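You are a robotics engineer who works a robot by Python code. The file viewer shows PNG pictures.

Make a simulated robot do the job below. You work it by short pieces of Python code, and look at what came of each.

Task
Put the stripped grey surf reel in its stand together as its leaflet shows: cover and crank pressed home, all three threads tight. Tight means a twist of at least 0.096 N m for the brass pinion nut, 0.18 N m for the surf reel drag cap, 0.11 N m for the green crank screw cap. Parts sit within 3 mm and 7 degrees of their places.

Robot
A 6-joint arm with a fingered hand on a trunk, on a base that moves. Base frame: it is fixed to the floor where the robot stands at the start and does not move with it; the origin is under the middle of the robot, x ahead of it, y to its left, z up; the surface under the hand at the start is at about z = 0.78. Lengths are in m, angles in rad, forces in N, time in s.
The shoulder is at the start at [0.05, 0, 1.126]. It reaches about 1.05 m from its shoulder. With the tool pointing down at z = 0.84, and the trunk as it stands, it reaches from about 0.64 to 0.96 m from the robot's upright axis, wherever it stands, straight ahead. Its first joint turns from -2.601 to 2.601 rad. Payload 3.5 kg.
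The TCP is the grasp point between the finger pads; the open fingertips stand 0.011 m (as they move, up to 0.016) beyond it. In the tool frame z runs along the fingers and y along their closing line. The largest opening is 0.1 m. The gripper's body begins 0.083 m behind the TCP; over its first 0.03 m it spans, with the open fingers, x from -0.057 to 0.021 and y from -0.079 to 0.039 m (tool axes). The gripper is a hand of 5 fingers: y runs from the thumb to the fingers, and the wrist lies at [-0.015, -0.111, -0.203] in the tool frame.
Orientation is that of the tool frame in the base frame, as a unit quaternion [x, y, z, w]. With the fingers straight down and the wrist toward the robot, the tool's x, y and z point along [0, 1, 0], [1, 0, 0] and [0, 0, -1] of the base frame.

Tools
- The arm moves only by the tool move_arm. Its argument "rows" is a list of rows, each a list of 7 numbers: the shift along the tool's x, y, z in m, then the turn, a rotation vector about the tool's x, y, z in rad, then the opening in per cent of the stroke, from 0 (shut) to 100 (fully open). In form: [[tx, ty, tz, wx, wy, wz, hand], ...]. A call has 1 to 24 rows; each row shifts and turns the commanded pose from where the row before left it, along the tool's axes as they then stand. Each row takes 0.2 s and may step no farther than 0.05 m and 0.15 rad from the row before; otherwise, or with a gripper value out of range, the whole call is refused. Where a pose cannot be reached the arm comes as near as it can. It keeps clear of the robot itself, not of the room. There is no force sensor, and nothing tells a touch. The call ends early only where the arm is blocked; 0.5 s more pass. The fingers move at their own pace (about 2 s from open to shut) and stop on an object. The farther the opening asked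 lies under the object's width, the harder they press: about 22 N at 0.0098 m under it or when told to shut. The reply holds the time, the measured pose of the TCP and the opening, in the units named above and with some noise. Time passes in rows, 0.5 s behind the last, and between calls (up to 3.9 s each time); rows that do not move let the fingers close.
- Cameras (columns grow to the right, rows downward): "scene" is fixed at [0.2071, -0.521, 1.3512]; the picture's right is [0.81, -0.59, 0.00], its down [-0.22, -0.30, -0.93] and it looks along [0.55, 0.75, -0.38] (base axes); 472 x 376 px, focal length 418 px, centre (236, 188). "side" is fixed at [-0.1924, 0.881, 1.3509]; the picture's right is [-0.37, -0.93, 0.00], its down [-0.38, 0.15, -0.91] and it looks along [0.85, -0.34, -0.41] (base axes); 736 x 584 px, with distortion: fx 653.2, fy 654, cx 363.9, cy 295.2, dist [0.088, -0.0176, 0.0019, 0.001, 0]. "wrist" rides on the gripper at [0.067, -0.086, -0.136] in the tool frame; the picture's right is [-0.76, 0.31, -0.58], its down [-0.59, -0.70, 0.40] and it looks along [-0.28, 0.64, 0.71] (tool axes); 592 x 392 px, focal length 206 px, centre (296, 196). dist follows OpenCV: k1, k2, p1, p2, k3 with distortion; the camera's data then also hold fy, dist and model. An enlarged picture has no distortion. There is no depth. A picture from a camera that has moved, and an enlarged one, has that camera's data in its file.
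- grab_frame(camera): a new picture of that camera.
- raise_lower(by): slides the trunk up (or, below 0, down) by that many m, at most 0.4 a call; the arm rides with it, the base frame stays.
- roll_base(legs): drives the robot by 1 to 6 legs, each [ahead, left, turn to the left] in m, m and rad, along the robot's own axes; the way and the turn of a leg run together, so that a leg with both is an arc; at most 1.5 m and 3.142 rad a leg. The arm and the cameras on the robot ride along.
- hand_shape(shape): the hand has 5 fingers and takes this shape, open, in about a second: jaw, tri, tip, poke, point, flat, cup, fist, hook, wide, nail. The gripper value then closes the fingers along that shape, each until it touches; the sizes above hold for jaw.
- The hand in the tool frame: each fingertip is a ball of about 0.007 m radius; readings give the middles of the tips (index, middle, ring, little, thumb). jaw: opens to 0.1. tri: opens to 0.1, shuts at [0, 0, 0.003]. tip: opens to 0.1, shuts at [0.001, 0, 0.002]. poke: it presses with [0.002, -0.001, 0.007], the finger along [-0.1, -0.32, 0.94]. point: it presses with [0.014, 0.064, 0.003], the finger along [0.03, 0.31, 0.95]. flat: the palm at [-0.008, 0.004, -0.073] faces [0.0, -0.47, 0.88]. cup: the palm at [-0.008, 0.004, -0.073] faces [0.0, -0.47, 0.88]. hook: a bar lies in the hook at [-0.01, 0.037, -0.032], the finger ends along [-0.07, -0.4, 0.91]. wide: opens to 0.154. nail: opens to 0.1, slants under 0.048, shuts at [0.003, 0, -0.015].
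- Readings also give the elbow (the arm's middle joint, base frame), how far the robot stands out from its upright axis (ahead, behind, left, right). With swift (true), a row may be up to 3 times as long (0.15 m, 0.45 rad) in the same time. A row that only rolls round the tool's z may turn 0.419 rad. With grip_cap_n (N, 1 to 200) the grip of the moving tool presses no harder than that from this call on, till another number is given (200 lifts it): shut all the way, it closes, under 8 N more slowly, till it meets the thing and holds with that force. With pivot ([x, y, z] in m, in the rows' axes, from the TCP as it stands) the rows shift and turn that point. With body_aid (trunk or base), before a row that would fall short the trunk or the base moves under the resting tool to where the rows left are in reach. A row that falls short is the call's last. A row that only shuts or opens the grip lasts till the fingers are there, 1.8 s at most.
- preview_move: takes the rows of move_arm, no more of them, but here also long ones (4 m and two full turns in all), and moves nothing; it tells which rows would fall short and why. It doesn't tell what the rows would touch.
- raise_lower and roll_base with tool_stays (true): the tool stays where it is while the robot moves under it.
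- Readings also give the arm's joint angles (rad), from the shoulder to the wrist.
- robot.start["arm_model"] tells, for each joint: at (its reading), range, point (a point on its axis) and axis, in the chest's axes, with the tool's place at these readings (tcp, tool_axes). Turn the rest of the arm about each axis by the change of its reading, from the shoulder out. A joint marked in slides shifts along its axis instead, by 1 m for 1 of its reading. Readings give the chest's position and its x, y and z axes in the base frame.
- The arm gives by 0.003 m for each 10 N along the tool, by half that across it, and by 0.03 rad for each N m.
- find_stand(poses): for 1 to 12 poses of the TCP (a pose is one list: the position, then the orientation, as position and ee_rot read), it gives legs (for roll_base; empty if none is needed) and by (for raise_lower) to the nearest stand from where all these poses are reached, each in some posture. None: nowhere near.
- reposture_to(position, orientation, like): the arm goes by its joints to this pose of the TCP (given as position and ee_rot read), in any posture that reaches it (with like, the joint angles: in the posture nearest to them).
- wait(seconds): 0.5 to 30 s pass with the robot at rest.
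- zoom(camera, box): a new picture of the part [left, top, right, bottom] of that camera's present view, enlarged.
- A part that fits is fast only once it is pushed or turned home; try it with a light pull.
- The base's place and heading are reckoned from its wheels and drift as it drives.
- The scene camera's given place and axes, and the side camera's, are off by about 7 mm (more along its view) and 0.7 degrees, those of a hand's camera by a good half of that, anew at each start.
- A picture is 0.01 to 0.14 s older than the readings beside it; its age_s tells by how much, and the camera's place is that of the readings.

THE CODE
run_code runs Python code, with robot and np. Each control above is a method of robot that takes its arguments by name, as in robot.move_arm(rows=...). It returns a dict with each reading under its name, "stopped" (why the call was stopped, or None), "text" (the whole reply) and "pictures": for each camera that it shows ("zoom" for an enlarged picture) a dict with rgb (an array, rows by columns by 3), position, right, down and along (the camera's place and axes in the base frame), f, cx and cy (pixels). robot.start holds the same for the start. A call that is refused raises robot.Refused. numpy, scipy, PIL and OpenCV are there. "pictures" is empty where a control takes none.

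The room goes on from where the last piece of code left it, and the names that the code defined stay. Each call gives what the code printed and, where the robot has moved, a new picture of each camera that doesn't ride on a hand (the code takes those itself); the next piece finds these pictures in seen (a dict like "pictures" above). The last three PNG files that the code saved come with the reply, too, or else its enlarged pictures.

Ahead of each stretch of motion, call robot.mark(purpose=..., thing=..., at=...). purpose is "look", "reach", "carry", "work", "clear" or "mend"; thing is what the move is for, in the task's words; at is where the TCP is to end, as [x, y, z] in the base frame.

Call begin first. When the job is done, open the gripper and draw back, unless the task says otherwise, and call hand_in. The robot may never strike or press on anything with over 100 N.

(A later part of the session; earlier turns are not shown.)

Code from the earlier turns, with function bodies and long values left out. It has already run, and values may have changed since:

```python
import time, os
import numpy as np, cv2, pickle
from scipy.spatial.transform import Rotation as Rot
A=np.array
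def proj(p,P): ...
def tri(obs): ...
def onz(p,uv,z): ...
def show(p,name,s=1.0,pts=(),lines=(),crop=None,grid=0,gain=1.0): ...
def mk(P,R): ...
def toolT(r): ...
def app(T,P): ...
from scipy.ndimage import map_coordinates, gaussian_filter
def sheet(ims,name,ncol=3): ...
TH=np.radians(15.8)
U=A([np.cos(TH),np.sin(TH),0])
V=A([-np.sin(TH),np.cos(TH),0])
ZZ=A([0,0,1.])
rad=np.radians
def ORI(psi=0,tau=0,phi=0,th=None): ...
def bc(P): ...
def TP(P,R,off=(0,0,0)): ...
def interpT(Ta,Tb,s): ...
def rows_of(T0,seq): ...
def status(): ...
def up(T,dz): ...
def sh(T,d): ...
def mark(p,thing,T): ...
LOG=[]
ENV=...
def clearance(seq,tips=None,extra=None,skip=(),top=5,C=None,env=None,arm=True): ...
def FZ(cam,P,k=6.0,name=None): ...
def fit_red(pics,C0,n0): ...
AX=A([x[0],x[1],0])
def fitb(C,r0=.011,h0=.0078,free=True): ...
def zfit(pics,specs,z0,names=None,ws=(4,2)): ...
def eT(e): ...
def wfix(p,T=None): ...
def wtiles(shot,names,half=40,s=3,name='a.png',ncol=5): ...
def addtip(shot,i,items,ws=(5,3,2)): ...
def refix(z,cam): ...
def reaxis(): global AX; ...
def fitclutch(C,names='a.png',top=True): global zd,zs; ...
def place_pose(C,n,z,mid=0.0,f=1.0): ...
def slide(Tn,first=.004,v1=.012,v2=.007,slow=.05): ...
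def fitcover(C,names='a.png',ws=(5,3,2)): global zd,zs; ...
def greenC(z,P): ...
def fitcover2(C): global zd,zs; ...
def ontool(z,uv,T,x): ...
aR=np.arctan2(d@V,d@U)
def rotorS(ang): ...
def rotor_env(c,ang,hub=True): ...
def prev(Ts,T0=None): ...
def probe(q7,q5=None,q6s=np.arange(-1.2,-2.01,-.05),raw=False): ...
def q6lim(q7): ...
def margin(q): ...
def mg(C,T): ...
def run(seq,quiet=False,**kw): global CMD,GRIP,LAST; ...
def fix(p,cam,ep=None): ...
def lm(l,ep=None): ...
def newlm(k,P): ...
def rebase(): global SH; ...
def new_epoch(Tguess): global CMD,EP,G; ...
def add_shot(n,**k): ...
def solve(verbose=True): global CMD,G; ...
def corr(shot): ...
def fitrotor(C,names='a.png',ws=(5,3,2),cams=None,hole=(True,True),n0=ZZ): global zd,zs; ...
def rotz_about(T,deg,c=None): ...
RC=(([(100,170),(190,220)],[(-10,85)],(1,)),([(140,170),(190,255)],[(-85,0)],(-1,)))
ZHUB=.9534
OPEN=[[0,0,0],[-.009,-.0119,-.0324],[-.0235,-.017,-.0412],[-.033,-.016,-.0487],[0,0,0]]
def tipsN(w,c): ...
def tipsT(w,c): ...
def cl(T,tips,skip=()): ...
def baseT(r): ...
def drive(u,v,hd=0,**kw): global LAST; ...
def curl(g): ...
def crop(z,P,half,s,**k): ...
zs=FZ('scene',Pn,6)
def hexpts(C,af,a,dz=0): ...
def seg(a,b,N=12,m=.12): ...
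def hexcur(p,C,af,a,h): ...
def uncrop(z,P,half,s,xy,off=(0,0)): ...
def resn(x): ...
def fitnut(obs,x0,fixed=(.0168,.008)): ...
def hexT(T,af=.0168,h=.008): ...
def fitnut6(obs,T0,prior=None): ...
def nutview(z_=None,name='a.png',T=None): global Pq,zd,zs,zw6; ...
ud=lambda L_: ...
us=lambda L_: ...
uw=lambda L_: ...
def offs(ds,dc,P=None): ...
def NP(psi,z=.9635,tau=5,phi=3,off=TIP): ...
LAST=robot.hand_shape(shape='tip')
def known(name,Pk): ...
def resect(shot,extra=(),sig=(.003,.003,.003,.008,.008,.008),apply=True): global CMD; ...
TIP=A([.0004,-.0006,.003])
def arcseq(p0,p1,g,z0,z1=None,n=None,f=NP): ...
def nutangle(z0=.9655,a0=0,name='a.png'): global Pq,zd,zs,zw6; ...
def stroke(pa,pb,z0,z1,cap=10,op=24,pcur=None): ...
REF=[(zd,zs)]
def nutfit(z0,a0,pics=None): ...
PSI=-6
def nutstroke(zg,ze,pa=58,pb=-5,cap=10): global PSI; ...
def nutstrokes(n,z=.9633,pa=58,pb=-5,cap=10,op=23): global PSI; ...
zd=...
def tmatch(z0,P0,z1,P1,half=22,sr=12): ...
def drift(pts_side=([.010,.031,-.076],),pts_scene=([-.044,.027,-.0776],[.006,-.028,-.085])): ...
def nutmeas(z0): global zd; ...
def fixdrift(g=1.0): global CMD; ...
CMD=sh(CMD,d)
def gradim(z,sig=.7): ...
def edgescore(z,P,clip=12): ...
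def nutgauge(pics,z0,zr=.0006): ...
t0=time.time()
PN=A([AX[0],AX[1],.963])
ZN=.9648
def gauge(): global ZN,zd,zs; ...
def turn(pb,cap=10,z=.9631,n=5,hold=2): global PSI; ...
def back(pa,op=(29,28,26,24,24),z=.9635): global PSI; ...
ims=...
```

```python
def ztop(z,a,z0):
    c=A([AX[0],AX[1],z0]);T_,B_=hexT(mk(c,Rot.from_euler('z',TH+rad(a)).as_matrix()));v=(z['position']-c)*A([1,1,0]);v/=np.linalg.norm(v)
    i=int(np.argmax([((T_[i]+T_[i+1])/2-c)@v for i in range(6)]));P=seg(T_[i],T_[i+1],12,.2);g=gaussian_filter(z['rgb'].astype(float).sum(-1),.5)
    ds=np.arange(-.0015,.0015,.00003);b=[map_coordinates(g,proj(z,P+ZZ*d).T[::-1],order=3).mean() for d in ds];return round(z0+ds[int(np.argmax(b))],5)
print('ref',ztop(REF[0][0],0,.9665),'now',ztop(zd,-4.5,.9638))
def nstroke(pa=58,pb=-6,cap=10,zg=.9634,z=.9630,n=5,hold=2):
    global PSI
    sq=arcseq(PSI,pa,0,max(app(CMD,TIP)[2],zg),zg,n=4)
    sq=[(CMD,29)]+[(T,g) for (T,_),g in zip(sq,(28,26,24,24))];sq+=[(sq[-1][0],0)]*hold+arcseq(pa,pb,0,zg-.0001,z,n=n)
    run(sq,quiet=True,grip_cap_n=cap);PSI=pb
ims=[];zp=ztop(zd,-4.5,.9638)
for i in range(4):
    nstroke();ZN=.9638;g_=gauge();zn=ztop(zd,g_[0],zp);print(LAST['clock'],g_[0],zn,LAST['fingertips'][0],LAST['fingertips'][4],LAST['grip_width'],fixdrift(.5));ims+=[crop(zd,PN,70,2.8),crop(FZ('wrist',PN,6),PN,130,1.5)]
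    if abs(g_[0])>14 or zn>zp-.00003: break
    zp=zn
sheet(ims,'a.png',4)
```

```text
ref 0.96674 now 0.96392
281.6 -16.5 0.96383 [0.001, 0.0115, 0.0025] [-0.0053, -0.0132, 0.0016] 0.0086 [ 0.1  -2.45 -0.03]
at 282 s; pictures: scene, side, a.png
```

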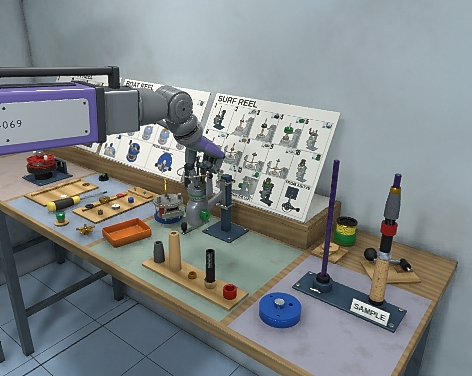

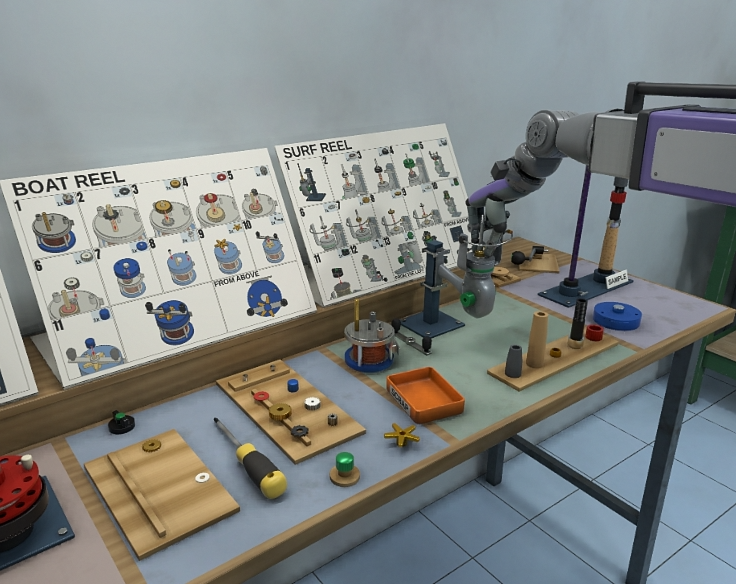

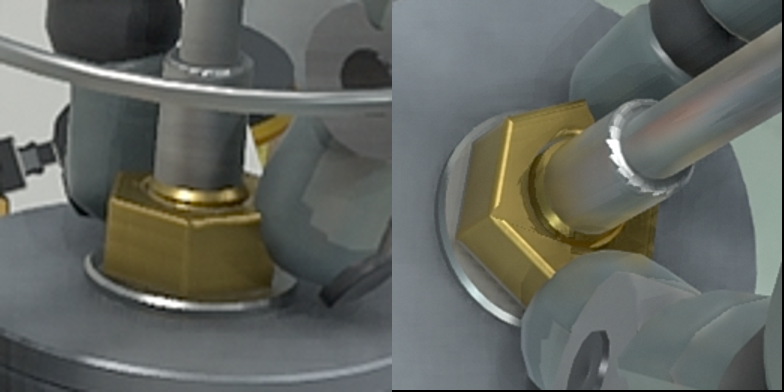

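```python
CMD=sh(CMD,-.5*(.0001*U-.00245*V))
back(46,z=.9632);print('back',LAST['clock'],gauge(),LAST['fingertips'][0],LAST['fingertips'][4]);ims=[crop(zd,PN,70,2.8),crop(FZ('wrist',PN,6),PN,130,1.5)]
turn(16,cap=16,z=.9628,n=4,hold=3);print('turn',LAST['clock'],gauge(),LAST['fingertips'][0],LAST['fingertips'][4]);status();ims+=[crop(zd,PN,70,2.8),crop(FZ('wrist',PN,6),PN,130,1.5)]
sheet(ims,'a.png',4)
```

```text
back 284.1 (-21.0, 0.9632, 603.9) [-0.0002, 0.019, 0.0044] [0.0003, -0.0209, 0.003]
turn 286.8 (-21.0, 0.9632, 504.0) [0.0023, 0.0117, 0.003] [-0.0048, -0.0141, 0.0011]
t 286.8 bench [ 0.002  -0.0048  0.9666] err mm [ 2.1 -3.6  0.9] rot [ 0.0017  0.0063 -0.0183] w 0.0078 chest z 1.209
   tips [[0.0023, 0.0117, 0.003], [-0.0078, -0.0157, -0.0488], [-0.023, -0.0199, -0.0556], [-0.0315, -0.0177, -0.0628], [-0.0048, -0.0141, 0.0011]] q [0.19, 1.51, 0.0, 0.075, 0.374, -1.03, -0.545]
at 287 s; pictures: scene, side, a.png
```

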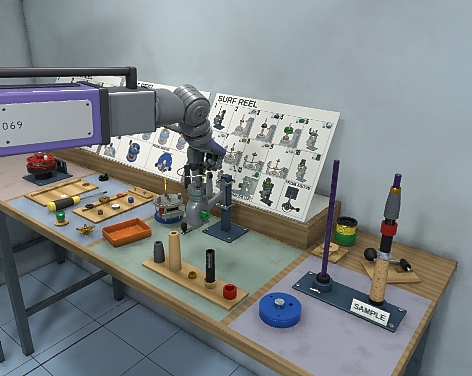

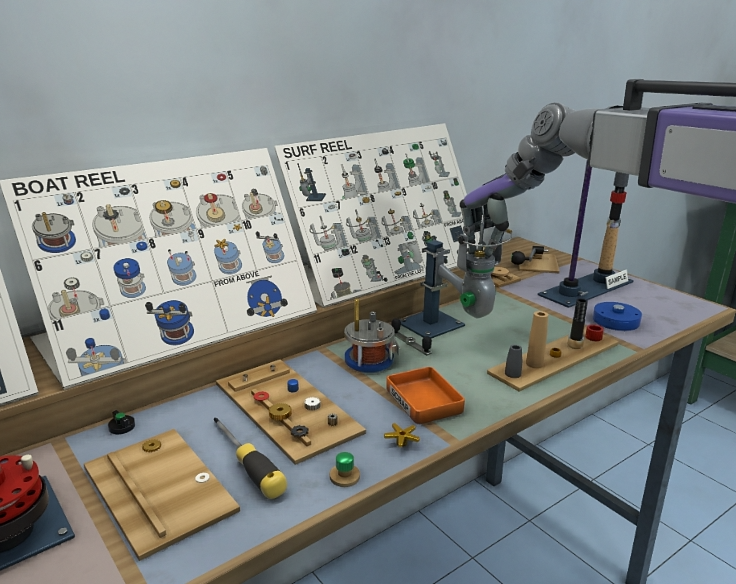

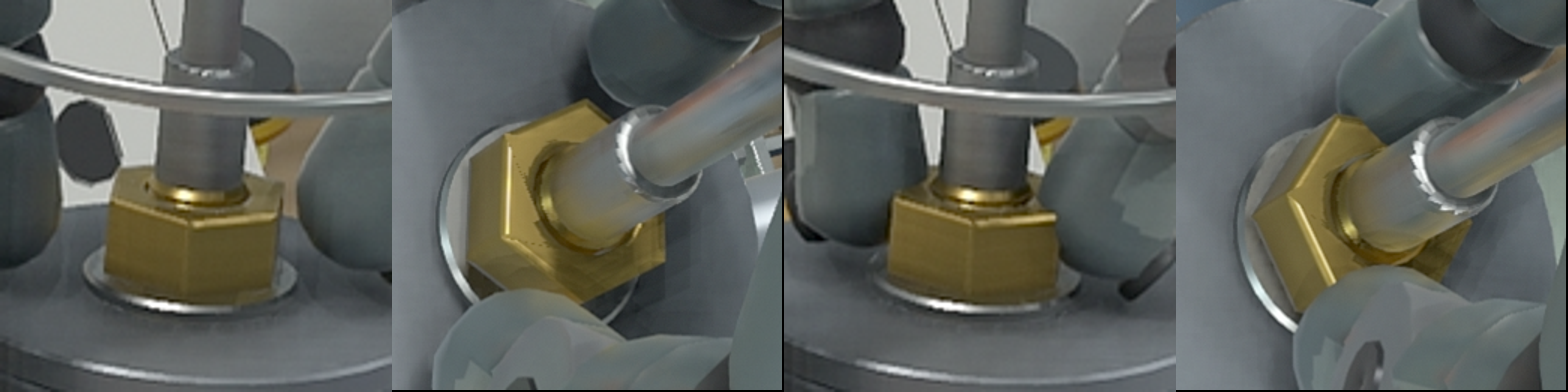

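```python
def cornerx(z):
    c=proj(z,A([AX[0],AX[1],.9595])+.0097*(np.cos(rad(131))*U+np.sin(rad(131))*V));g=gaussian_filter(z['rgb'].astype(float).sum(-1),.6)
    xs=np.arange(-14,14,.1);rows=[map_coordinates(g,[np.full_like(xs,c[1]+dy),c[0]+xs-dy*.08],order=3) for dy in range(-6,7)]
    d=np.gradient(np.mean(rows,0));return round(xs[d.argmin()],2),round(d.min()*10,1)
print(cornerx(zd));zprev=zd
sq=[(CMD,0)]+arcseq(16,-6,0,.9628,.9625,n=4)
run(sq,grip_cap_n=22);PSI=-6
print(gauge(),cornerx(zd));d,f=drift();print(d@U*1e3,d@V*1e3,d[2]*1e3)
sheet([crop(zprev,PN,70,4),crop(zd,PN,70,4),crop(FZ('wrist',PN,6),PN,140,2)],'a.png',3)
```

```text
(np.float64(-1.0), np.float64(-11.7))
t 288.2 bench [ 0.0007 -0.0051  0.9661] err mm [ 1.3 -3.8  0.7] rot [ 0.0019  0.0032 -0.0104] w 0.0068 chest z 1.209
   tips [[0.0032, 0.0092, 0.0031], [-0.0078, -0.0154, -0.0489], [-0.023, -0.0186, -0.0553], [-0.0315, -0.0177, -0.0628], [-0.0059, -0.0137, 0.0018]] q [0.129, 1.506, 0.0, 0.054, 0.11, -0.916, -0.035]
(27.0, 0.963, 514.5) (np.float64(-8.5), np.float64(-41.6))
  match [-5.57 -0.41] 0.966 [301.  -1.]
  match [-0.11 -0.98] 0.995 [382.  25.]
  match [ 1.72 -1.19] 0.993 [192.  -9.]
1.4021521743664684 0.8153149372853665 -0.0715322428028011
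at 288 s; pictures: scene, side, a.png
```

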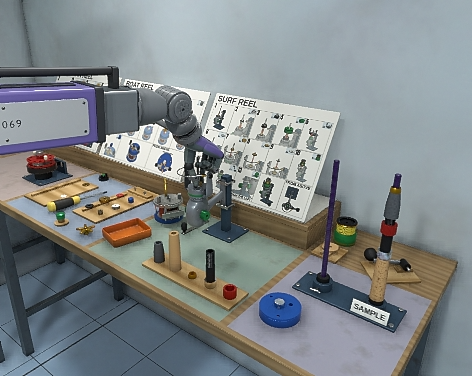

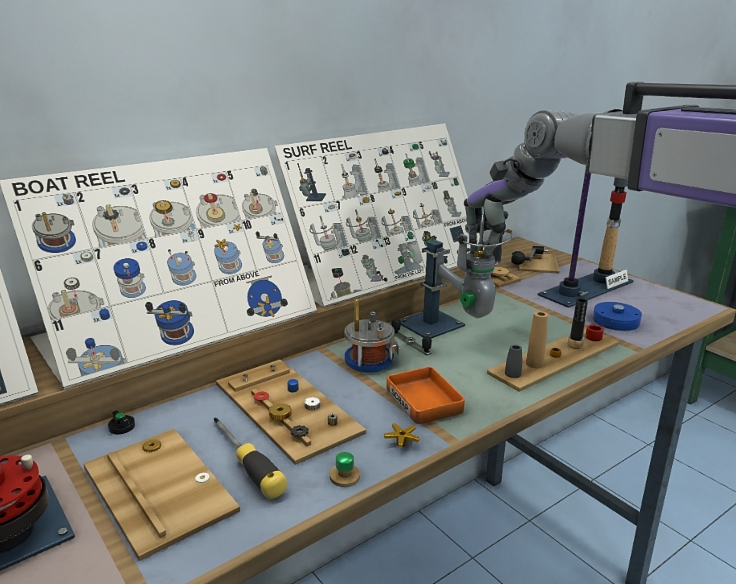

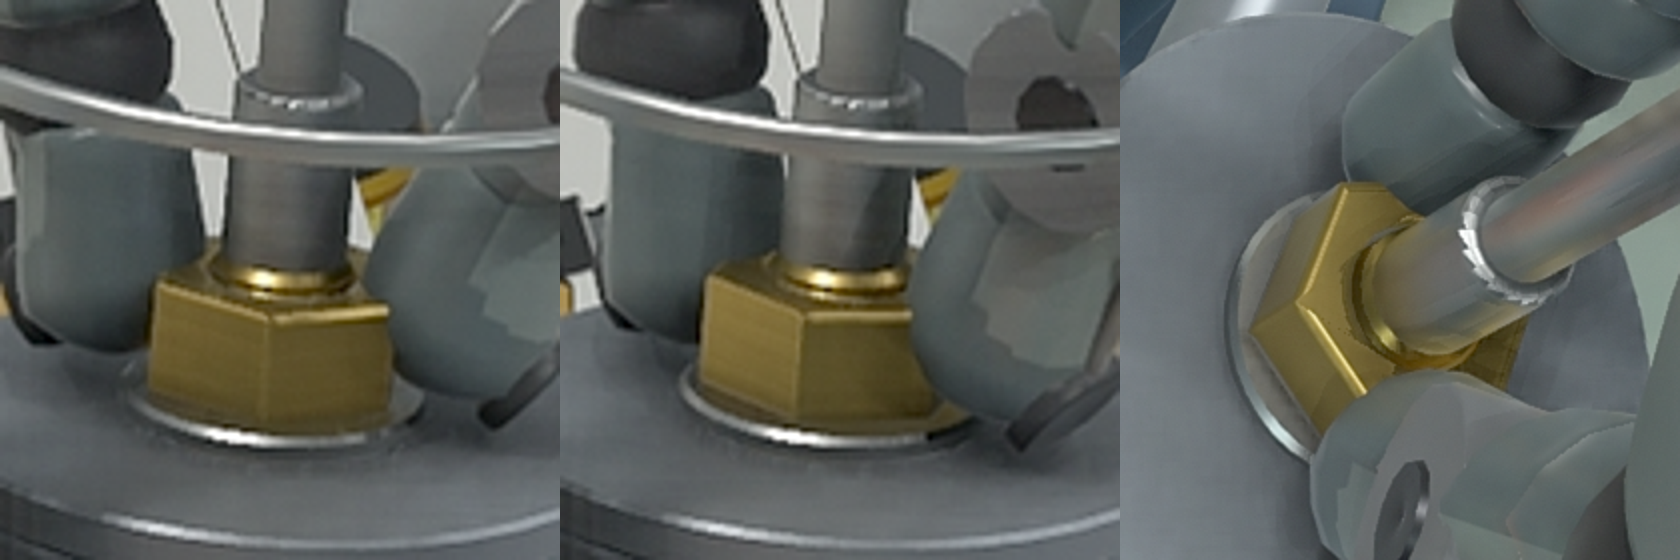

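```python
zprev=zd
sq=arcseq(-6,-16,0,.9625,.9625,n=2);print(clearance(sq,top=4))
run(sq);PSI=-16
print(gauge())
sheet([crop(zprev,PN,70,4),crop(zd,PN,70,4),crop(FZ('wrist',PN,6),PN,140,2)],'a.png',3);show(zs,'b.png',2,gain=1.3)
for T,g,r in LOG[-8:]:
    Tm=toolT(r);e=Tm[:3,3]-T[:3,3];print(r['clock'],g,np.round(e*1000,1),Rot.from_matrix(Tm[:3,:3]@T[:3,:3].T).as_rotvec(),r['grip_width'],r['joint angles'])
```

```text
[('ring', 'rotor', -2.2, 1), ('index', 'shaft', -1.8, 1), ('little', 'rotor', 1.1, 0), ('middle', 'shaft', 2.2, 0)]
t 289.1 bench [-0.0017 -0.0113  0.9665] err mm [  0.8 -10.4   1.1] rot [-0.0028  0.0023 -0.0171] w 0.0072 chest z 1.2087
   tips [[0.0009, 0.0092, 0.0015], [-0.0078, -0.0154, -0.0489], [-0.023, -0.0186, -0.0553], [-0.0315, -0.0177, -0.0628], [-0.0009, -0.0121, 0.002]] q [0.101, 1.504, 0.0, 0.049, -0.047, -0.909, 0.23]
(27.0, 0.9632, 503.0)
271.3 0 [ 0.4 -5.5  1.4] [ 0.0017  0.0034 -0.016 ] 0.0225 [0.129, 1.506, 0.0, 0.052, 0.108, -0.915, -0.028]
273.5 24 [ 2.  -4.9  1.4] [-0.0026  0.0025 -0.0104] 0.0236 [0.237, 1.517, 0.0, 0.145, 0.593, -1.415, -1.283]
275.8 0 [ 1.  -6.1  3.1] [-0.004   0.003  -0.0187] 0.0211 [0.127, 1.508, 0.0, 0.052, 0.094, -0.918, -0.017]
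281.6 0 [ 2.1 -8.8  0.6] [ 0.0003  0.002  -0.0188] 0.0086 [0.131, 1.508, 0.0, 0.054, 0.101, -0.916, -0.024]
284.1 24 [ 2.6 -4.2  0.4] [ 0.      0.0047 -0.0137] 0.0225 [0.234, 1.515, 0.0, 0.124, 0.565, -1.297, -1.098]
286.8 0 [ 2.1 -3.6  0.9] [ 0.0017  0.0063 -0.0183] 0.0078 [0.19, 1.51, 0.0, 0.075, 0.374, -1.03, -0.545]
288.2 0 [ 1.3 -3.8  0.7] [ 0.0019  0.0032 -0.0104] 0.0068 [0.129, 1.506, 0.0, 0.054, 0.11, -0.916, -0.035]
289.1 0 [  0.8 -10.4   1.1] [-0.0028  0.0023 -0.0171] 0.0072 [0.101, 1.504, 0.0, 0.049, -0.047, -0.909, 0.23]
at 289 s; pictures: scene, side, a.png, b.png
```

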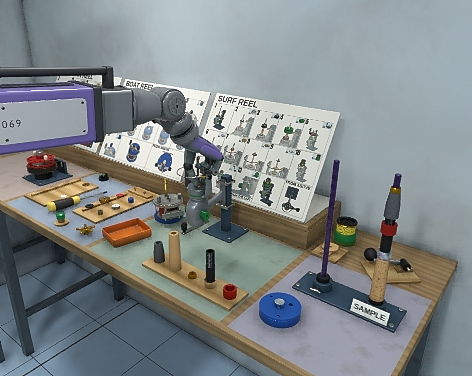

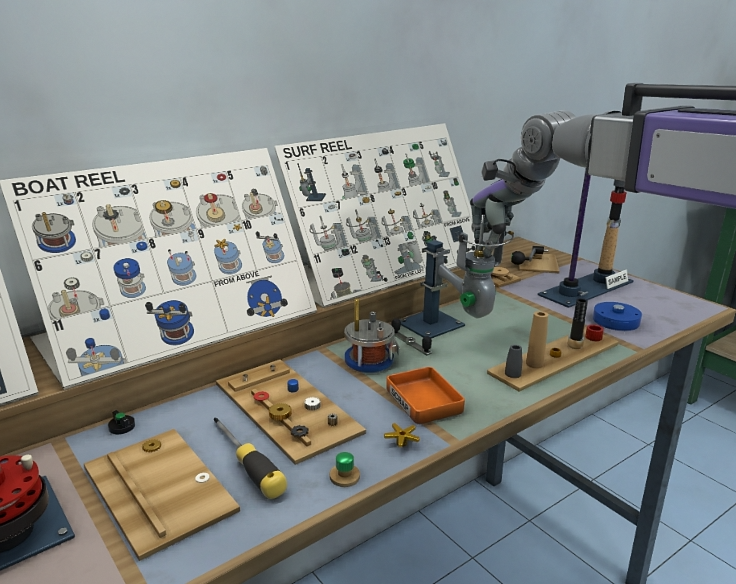

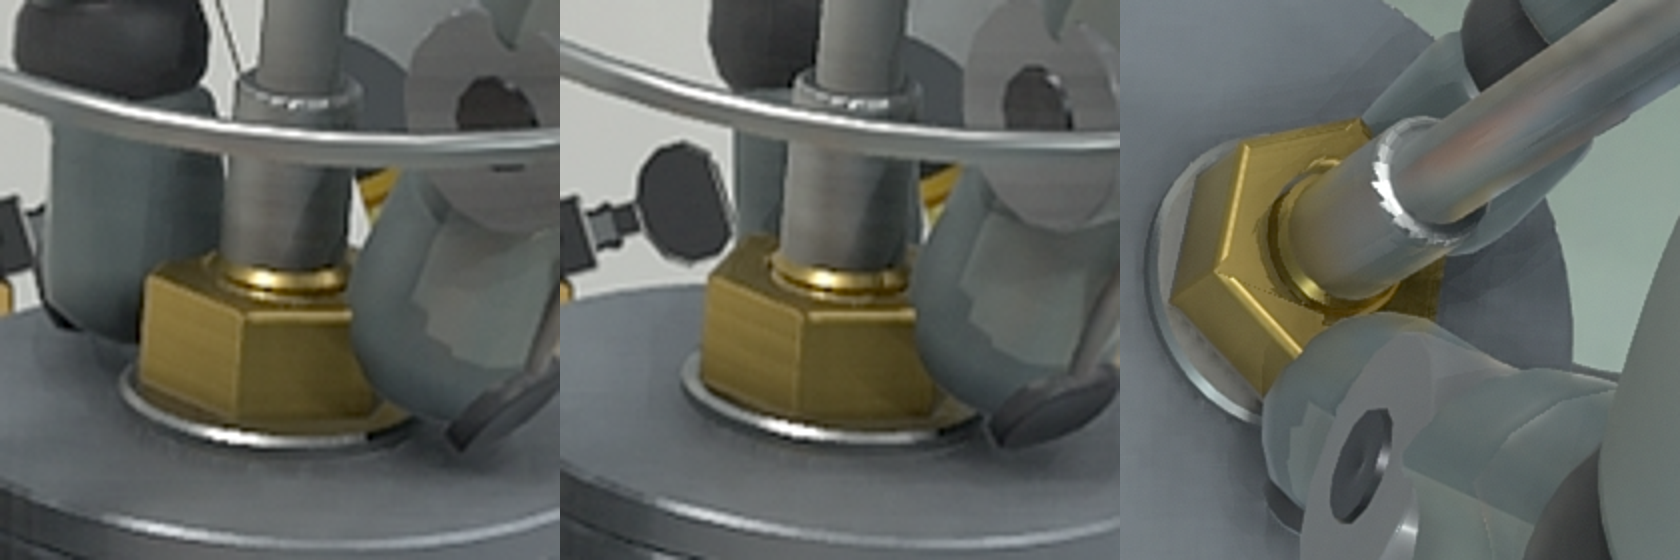

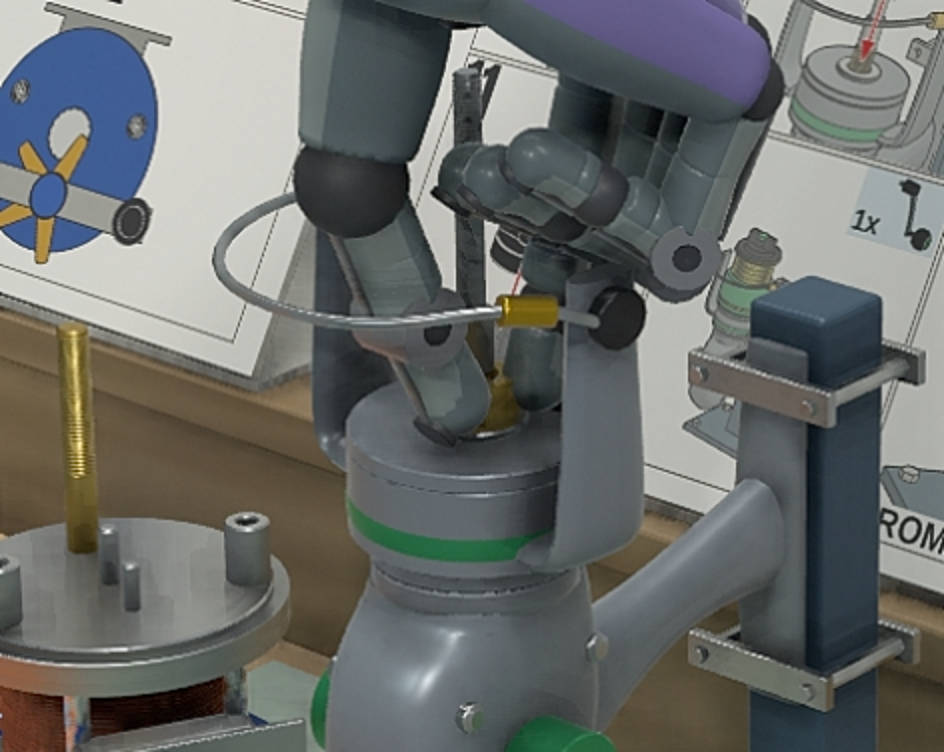

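```python
print(RC,aR)
show(zd,'a.png',1.3,gain=1.3)
print(bc(onz(zs,A([528,310])/2,ZHUB+.040)),bc(onz(zs,A([619,318])/2,ZHUB+.037)))
print('ref',bc(onz(REF[0][1],A([418,805-582])/1.5,ZHUB+.040)))
```

```text
(([(100, 170), (190, 220)], [(-10, 85)], (1,)), ([(140, 170), (190, 255)], [(-85, 0)], (-1,))) 1.4456921713636035
[-0.0235 -0.0367  0.9934] [-0.0096 -0.0478  0.9904]
ref [-0.0147 -0.0365  0.9934]
at 289 s; pictures: a.png
```

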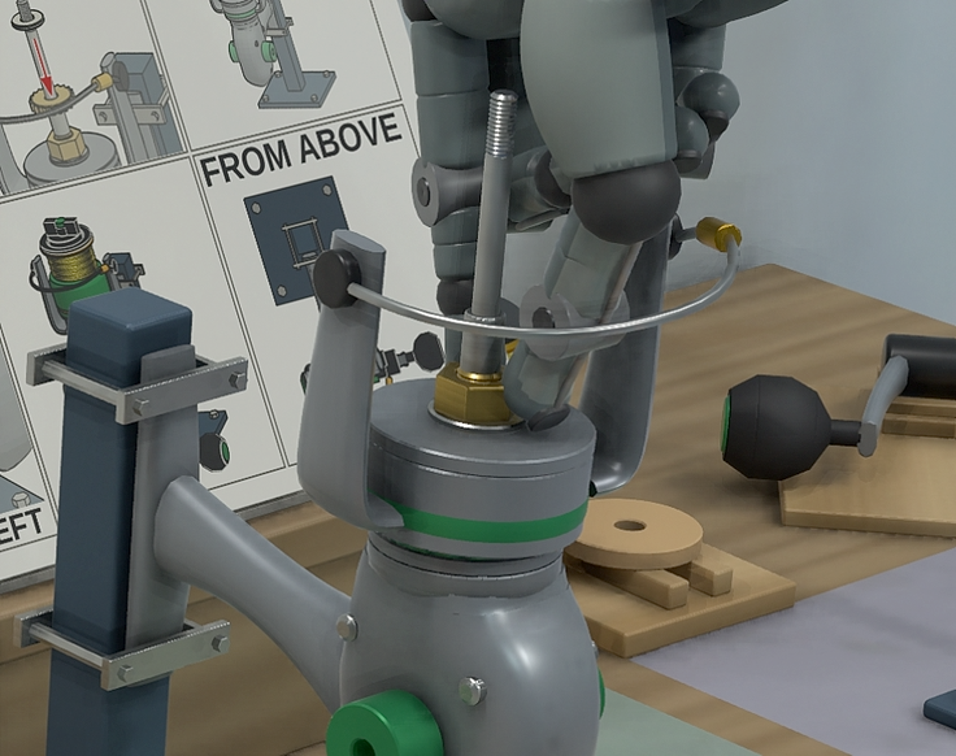

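```python
ENV['rotor']=rotor_env(A([0,0,ZHUB]),169)
def nutenv(a,ztop=.9637):
    ns=[np.array([np.cos(rad(a+60*i)),np.sin(rad(a+60*i))]) for i in range(6)]
    def f(P):
        d=np.max([P[:,:2]@n for n in ns],0)-.0084;d=np.where(d>0,np.maximum(d,np.hypot(P[:,0],P[:,1])-.0097),d);e=P[:,2]-ztop
        return np.hypot(np.maximum(d,0),np.maximum(e,0))+np.minimum(np.maximum(d,e),0)
    return f
ENV['nutS']=nutenv(27);ENV.pop('nut',None)
def PP(psi,tau,phi,x,y,w,z=.9622):
    ey=np.cos(rad(psi))*U+np.sin(rad(psi))*V;ex=np.cross(ZZ,ey)
    return TP(A([AX[0],AX[1],z])+ex*x+ey*y,ORI(psi,tau,phi),tipsT(w,OPEN)[0])
for psi,tau,phi in((-3,-7,14),(0,-7,14),(0,-7,18),(3,-6,18),(0,-5,22)):
    for y in(.0155,.008,.003):
        print(psi,tau,phi,y,[c[:3] for c in clearance([(PP(psi,tau,phi,-.010,y,.012),0)],tips=tipsT(.012,curl(12)),top=6)])
```

```text
-3 -7 14 0.0155 [('thumb', 'nutS', -0.7), ('thumb', 'shaft', -0.5), ('index', 'rotor', 1.8), ('index', 'shaft', 1.8), ('index', 'nutS', 2.9), ('middle', 'shaft', 3.5)]
-3 -7 14 0.008 [('index', 'nutS', -3.5), ('index', 'shaft', 0.9), ('index', 'rotor', 1.8), ('middle', 'shaft', 3.8), ('thumb', 'nutS', 4.7), ('thumb', 'shaft', 5.7)]
-3 -7 14 0.003 [('index', 'nutS', -5.6), ('index', 'shaft', -1.6), ('index', 'rotor', 1.8), ('middle', 'shaft', 4.0), ('ring', 'rotor', 6.4), ('thumb', 'rotor', 7.7)]
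0 -7 14 0.0155 [('thumb', 'nutS', -0.8), ('thumb', 'shaft', -0.5), ('index', 'rotor', 1.8), ('index', 'shaft', 1.8), ('index', 'nutS', 3.0), ('middle', 'shaft', 3.5)]
0 -7 14 0.008 [('index', 'nutS', -3.3), ('index', 'shaft', 0.9), ('index', 'rotor', 1.8), ('middle', 'shaft', 3.8), ('thumb', 'nutS', 4.7), ('thumb', 'shaft', 5.7)]
0 -7 14 0.003 [('index', 'nutS', -5.7), ('index', 'shaft', -1.6), ('index', 'rotor', 1.8), ('middle', 'shaft', 4.0), ('ring', 'rotor', 7.5), ('thumb', 'rotor', 7.8)]
0 -7 18 0.0155 [('thumb', 'shaft', -3.6), ('thumb', 'nutS', 0.3), ('index', 'rotor', 1.8), ('index', 'shaft', 1.8), ('index', 'nutS', 3.0), ('middle', 'shaft', 3.9)]
0 -7 18 0.008 [('index', 'nutS', -3.3), ('index', 'shaft', 0.9), ('index', 'rotor', 1.8), ('thumb', 'shaft', 2.3), ('middle', 'shaft', 3.5), ('thumb', 'nutS', 5.0)]
0 -7 18 0.003 [('index', 'nutS', -5.8), ('index', 'shaft', -1.5), ('index', 'rotor', 1.8), ('middle', 'shaft', 3.8), ('thumb', 'shaft', 6.3), ('thumb', 'nutS', 8.9)]
3 -6 18 0.0155 [('thumb', 'shaft', -3.6), ('thumb', 'nutS', 0.2), ('index', 'rotor', 1.8), ('index', 'shaft', 1.8), ('index', 'nutS', 2.9), ('middle', 'shaft', 4.8)]
3 -6 18 0.008 [('index', 'nutS', -3.1), ('index', 'shaft', 0.9), ('index', 'rotor', 1.8), ('thumb', 'shaft', 2.3), ('middle', 'shaft', 4.4), ('thumb', 'nutS', 5.0)]
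3 -6 18 0.003 [('index', 'nutS', -5.8), ('index', 'shaft', -1.5), ('index', 'rotor', 1.8), ('middle', 'shaft', 4.6), ('thumb', 'shaft', 6.3), ('thumb', 'nutS', 9.0)]
0 -5 22 0.0155 [('thumb', 'shaft', -5.8), ('thumb', 'nutS', 1.6), ('index', 'rotor', 1.8), ('index', 'shaft', 1.8), ('index', 'nutS', 3.0), ('middle', 'shaft', 6.8)]
0 -5 22 0.008 [('index', 'nutS', -3.3), ('thumb', 'shaft', -0.6), ('index', 'shaft', 0.9), ('index', 'rotor', 1.8), ('middle', 'shaft', 5.1), ('thumb', 'nutS', 5.6)]
0 -5 22 0.003 [('index', 'nutS', -5.8), ('index', 'shaft', -1.4), ('index', 'rotor', 1.8), ('thumb', 'shaft', 2.9), ('middle', 'shaft', 5.3), ('thumb', 'nutS', 9.3)]
at 289 s; pictures: none, as the robot has not moved
```

```python
Ts=PP(1,-7,12,-.0105,.0150,.015,z=.9625)
Tm1=up(interpT(CMD,Ts,.33),.001);Tm2=up(interpT(CMD,Ts,.7),.001)
sq=[(CMD,29),(Tm1,28),(Tm2,24),(Ts,18),(Ts,15)]
for T,g in sq: print(g,[c[:3] for c in clearance([(T,g)],tips=tipsT(g/1000,curl(g)),top=4)])
print(A(rows_of(CMD,sq)).round(3))
mark('work','brass pinion nut',PP(1,-7,12,-.0105,.003,.015))
run(sq)
ft=A(LAST['fingertips']);gauge();zw6=FZ('wrist',PN,6)
Pi=app(CMD,ft[0]);print(bc(Pi),gauge())
T_,B_=hexT(mk([AX[0],AX[1],.9637],Rot.from_euler('z',TH+rad(27)).as_matrix()))
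sheet([crop(z,PN,h,s,pts=[proj(z,t) for t in list(T_)+[Pi,app(CMD,ft[4])]]) for z,h,s in((zd,88,3),(zs,66,4),(zw6,176,1.5))],'a.png',3)
```

```text
29 [('ring', 'rotor', 0.6), ('little', 'rotor', 0.8), ('index', 'rotor', 1.0), ('index', 'shaft', 1.0)]
28 [('index', 'rotor', 2.0), ('index', 'shaft', 2.0), ('middle', 'shaft', 3.2), ('thumb', 'nutS', 3.4)]
24 [('index', 'rotor', 2.2), ('index', 'shaft', 2.2), ('thumb', 'nutS', 3.9), ('middle', 'shaft', 4.1)]
18 [('index', 'rotor', 1.8), ('index', 'shaft', 1.8), ('thumb', 'nutS', 3.1), ('index', 'nutS', 4.1)]
15 [('thumb', 'nutS', 1.9), ('index', 'rotor', 2.1), ('index', 'shaft', 2.1), ('index', 'nutS', 2.8)]
[[ 0.     0.     0.    -0.    -0.     0.    29.   ]
 [-0.003  0.001 -0.002  0.05  -0.081 -0.088 28.   ]
 [-0.003  0.001 -0.001  0.056 -0.091 -0.099 24.   ]
 [-0.003  0.001  0.     0.045 -0.074 -0.08  18.   ]
 [ 0.    -0.     0.    -0.     0.     0.    15.   ]]
t 292.5 bench [ 0.0026 -0.0153  0.9692] err mm [ 1.5 -4.3  0.8] rot [ 0.0004  0.0009 -0.0191] w 0.0149 chest z 1.2086
   tips [[0.0008, 0.0147, 0.0033], [-0.0087, -0.0116, -0.0319], [-0.0231, -0.0168, -0.0415], [-0.033, -0.0163, -0.0494], [-0.0003, -0.0157, 0.0033]] q [0.079, 1.543, 0.0, 0.087, -0.082, -1.098, -0.091]
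[ 0.016  -0.0105  0.962 ] (27.0, 0.963, 580.4)
at 293 s; pictures: scene, side, a.png
```

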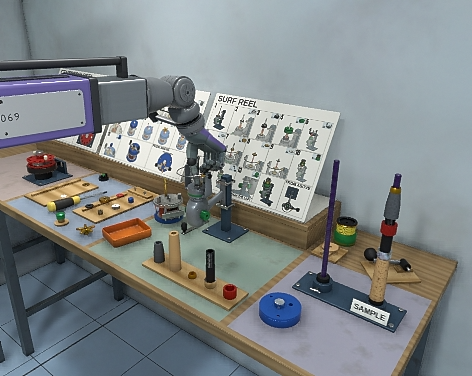

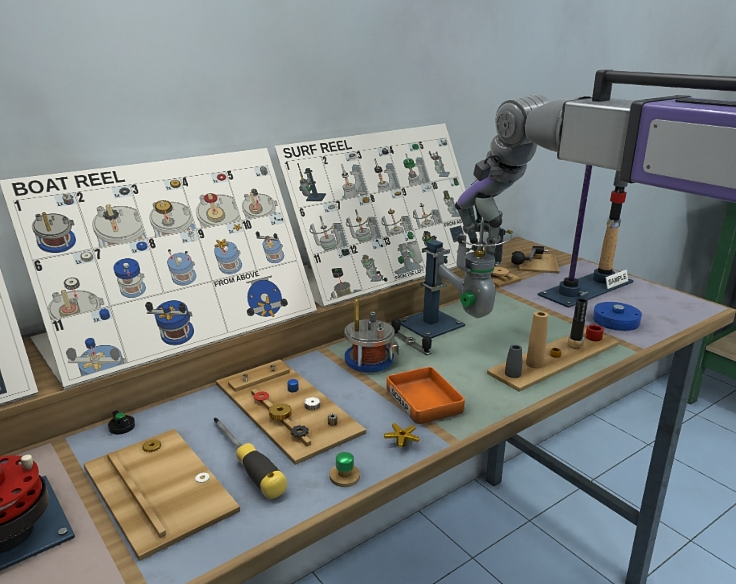

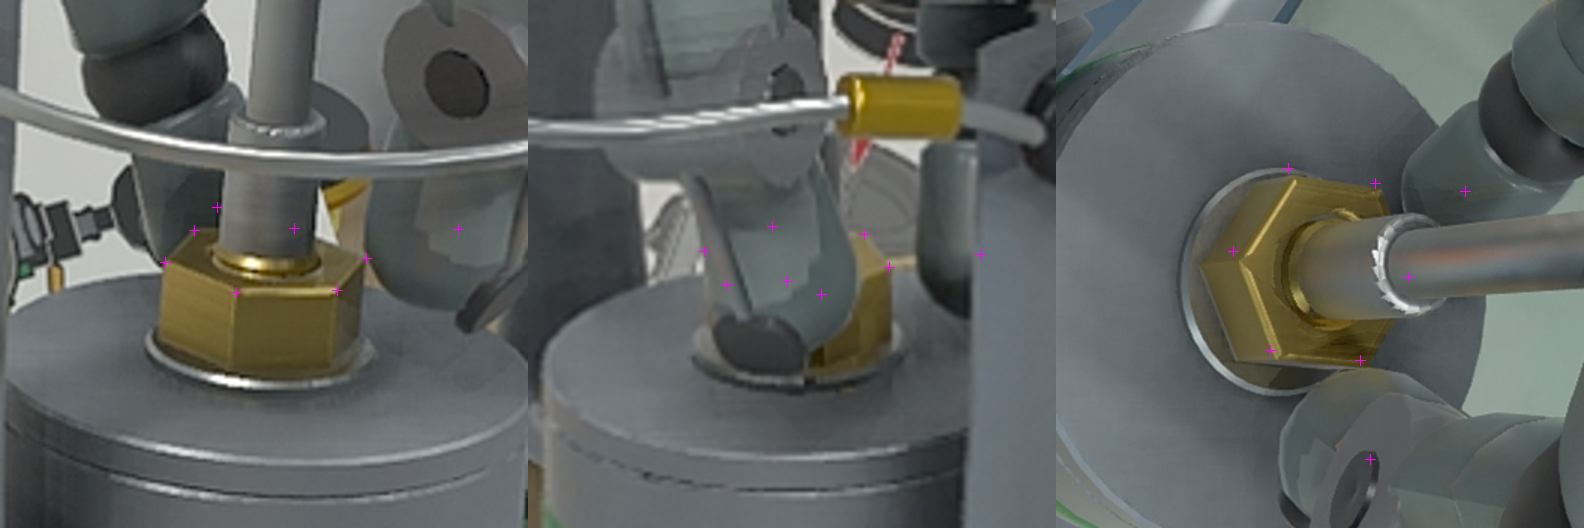

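```python
ey=np.cos(rad(1))*U+np.sin(rad(1))*V;ex=np.cross(ZZ,ey)
T0p=sh(Ts,-ex*.0004)
def pushview():
    global zw6
    g=gauge();zw6=FZ('wrist',PN,6);print('nut',g,cornerx(zd))
    sheet([crop(z,PN,h,s) for z,h,s in((zd,88,3),(zs,66,4),(zw6,176,1.5))],'a.png',3)
print('before',cornerx(zd))
run([(sh(T0p,-ey*d_),15) for d_ in(.003,.006,.009,.011)]);pushview()
```

```text
before (np.float64(-8.5), np.float64(-36.2))
t 293.8 bench [-0.0079 -0.0163  0.9689] err mm [ 2.1 -4.6  0.5] rot [ 0.0019 -0.0003 -0.0192] w 0.0152 chest z 1.2086
   tips [[0.0008, 0.0147, 0.0033], [-0.009, -0.0111, -0.0323], [-0.0231, -0.0168, -0.0415], [-0.033, -0.0163, -0.0494], [0.0, -0.0146, 0.0026]] q [0.082, 1.541, 0.0, 0.077, -0.08, -1.096, -0.094]
nut (28.5, 0.9632, 613.9) (np.float64(-8.4), np.float64(-22.8))
at 294 s; pictures: scene, side, a.png
```

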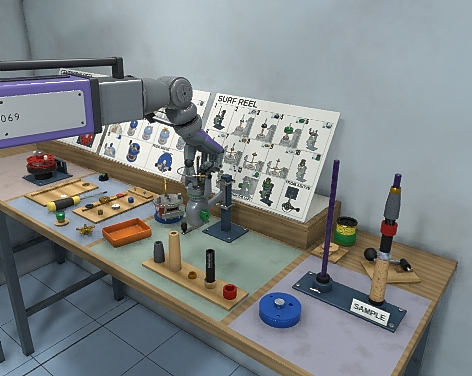

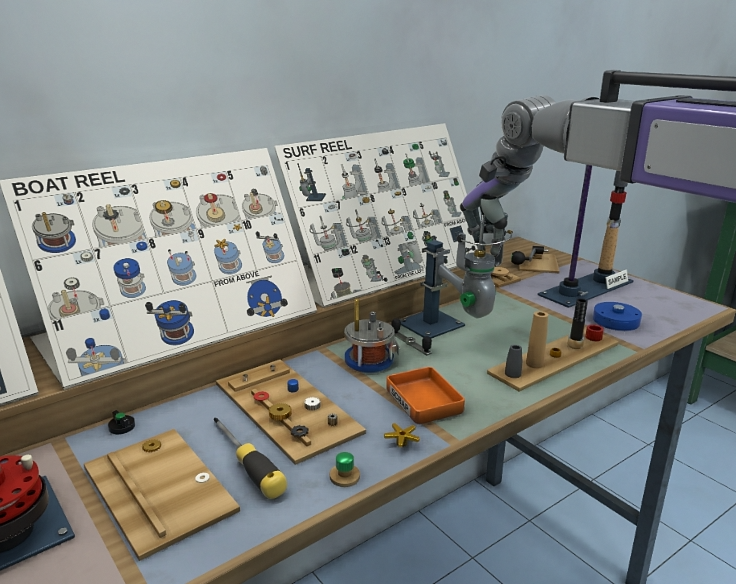

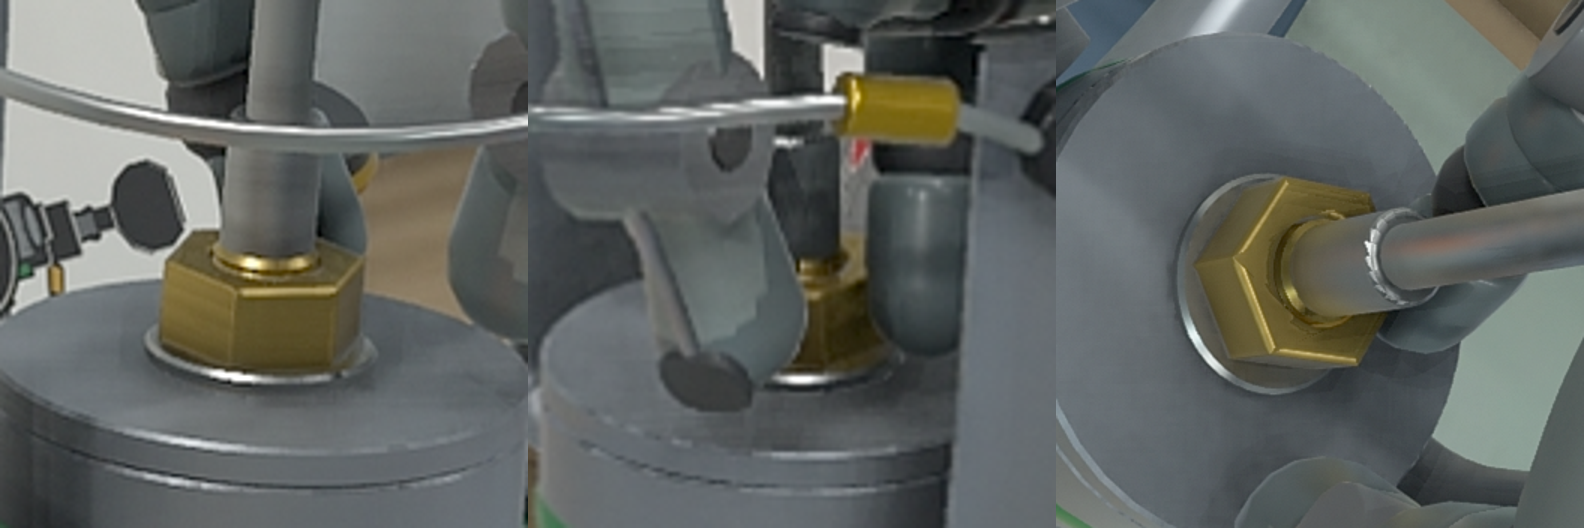

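```python
r_=tri([(zd,uncrop(zd,PN,88,3,(295,236))),(zs,uncrop(zs,PN,66,4,(931,293),(528,0)))]);print(bc(r_[0]),r_[1],bc(app(CMD,ft[0])))
r_=tri([(zd,uncrop(zd,PN,88,3,(521,268))),(zs,uncrop(zs,PN,66,4,(740,320),(528,0)))]);print(bc(r_[0]),r_[1],bc(app(CMD,ft[4])))
show(zd,'a.png',1.3,gain=1.3);show(zs,'b.png',2,gain=1.3)
print(clearance([(CMD,0)],top=8))
```

```text
[ 0.0072 -0.0123  0.9609] [0.00011225073008901618, 0.00011225073008903525] [ 0.005  -0.0111  0.962 ]
[-0.0211 -0.0122  0.9664] [0.00019263141449834864, 0.0001926314144984571] [-0.0247 -0.0119  0.9684]
[('index', 'nutS', -4.5, 0), ('index', 'shaft', 0.2, 0), ('index', 'rotor', 1.6, 0), ('ring', 'rotor', 4.5, 0), ('thumb', 'rotor', 5.1, 0), ('middle', 'shaft', 6.0, 0), ('thumb', 'shaft', 8.0, 0), ('thumb', 'nutS', 11.0, 0)]
at 294 s; pictures: a.png, b.png
```

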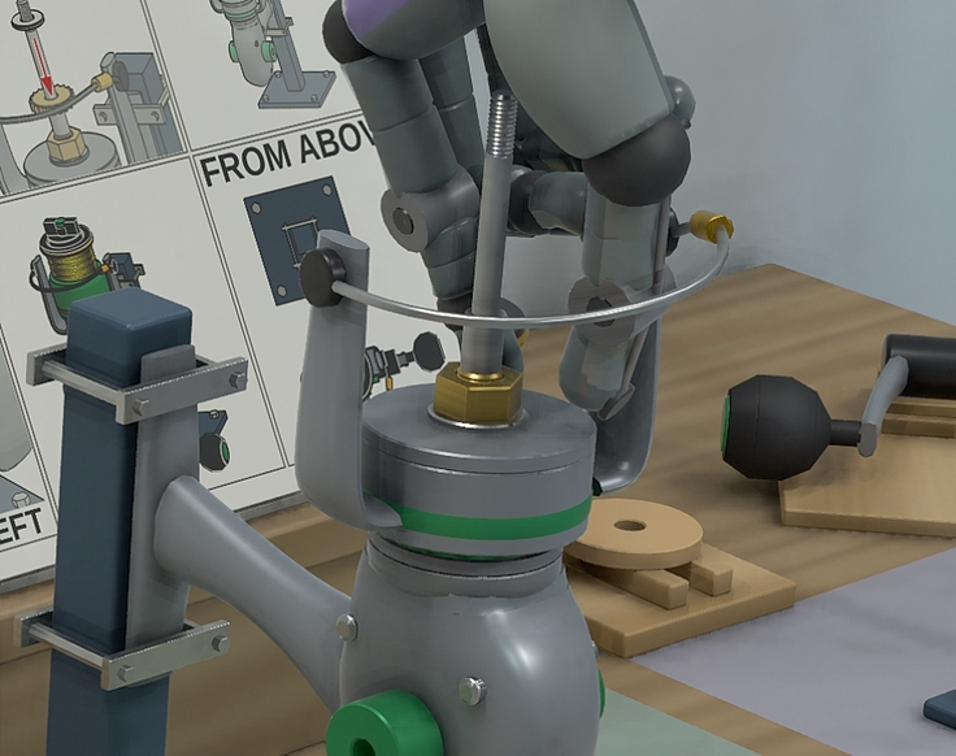

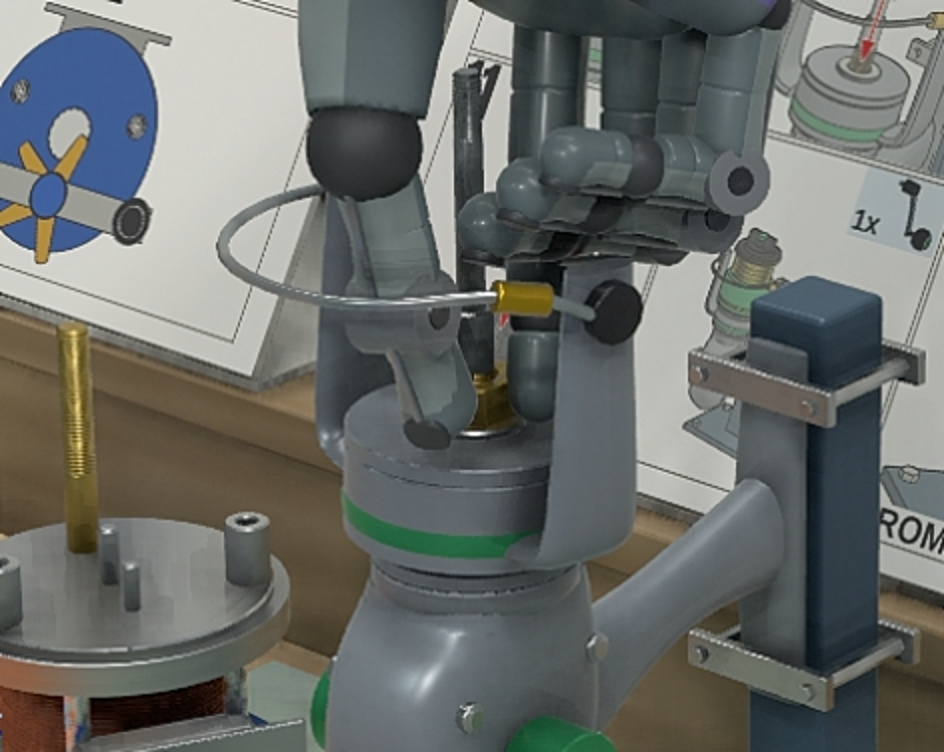

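```python
mark('work','brass pinion nut',CMD)
Ta=sh(CMD,U*.004+V*.0008+ZZ*.0012);Tb=sh(CMD,U*(.0060+.0015)+V*.0030+ZZ*.0014)
sq=[(Ta,15),(Tb,12)]+[(sh(Tb,-U*d_+V*d_*.08),12) for d_ in(.002,.005,.008,.010)]
for T,g in sq[1::2]: print(g,[c[:3] for c in clearance([(T,g)],tips=tipsT(g/1000,curl(g)),top=5)])
run(sq);pushview();show(zs,'b.png',2,gain=1.3)
```

```text
12 [('index', 'nutS', -2.6), ('index', 'shaft', 1.0), ('middle', 'shaft', 1.8), ('thumb', 'nutS', 3.1), ('index', 'rotor', 3.8)]
12 [('index', 'nutS', -6.5), ('index', 'shaft', -2.8), ('middle', 'shaft', 1.4), ('index', 'rotor', 3.8), ('thumb', 'nutS', 6.7)]
12 [('index', 'nutS', -6.5), ('index', 'shaft', -5.7), ('middle', 'shaft', 1.1), ('index', 'rotor', 3.8), ('thumb', 'rotor', 4.3)]
t 295.6 bench [-0.0104 -0.0132  0.9721] err mm [ 2.3 -5.3  2.3] rot [ 0.0008 -0.0016 -0.0173] w 0.0198 chest z 1.2086
   tips [[-0.0007, 0.0184, 0.0044], [-0.0077, -0.0122, -0.032], [-0.0233, -0.0158, -0.0411], [-0.0322, -0.0159, -0.0476], [0.0002, -0.0133, 0.0029]] q [0.075, 1.545, 0.0, 0.075, -0.086, -1.096, -0.087]
nut (27.0, 0.9628, 660.9) (np.float64(-8.4), np.float64(-33.2))
at 296 s; pictures: scene, side, a.png, b.png
```

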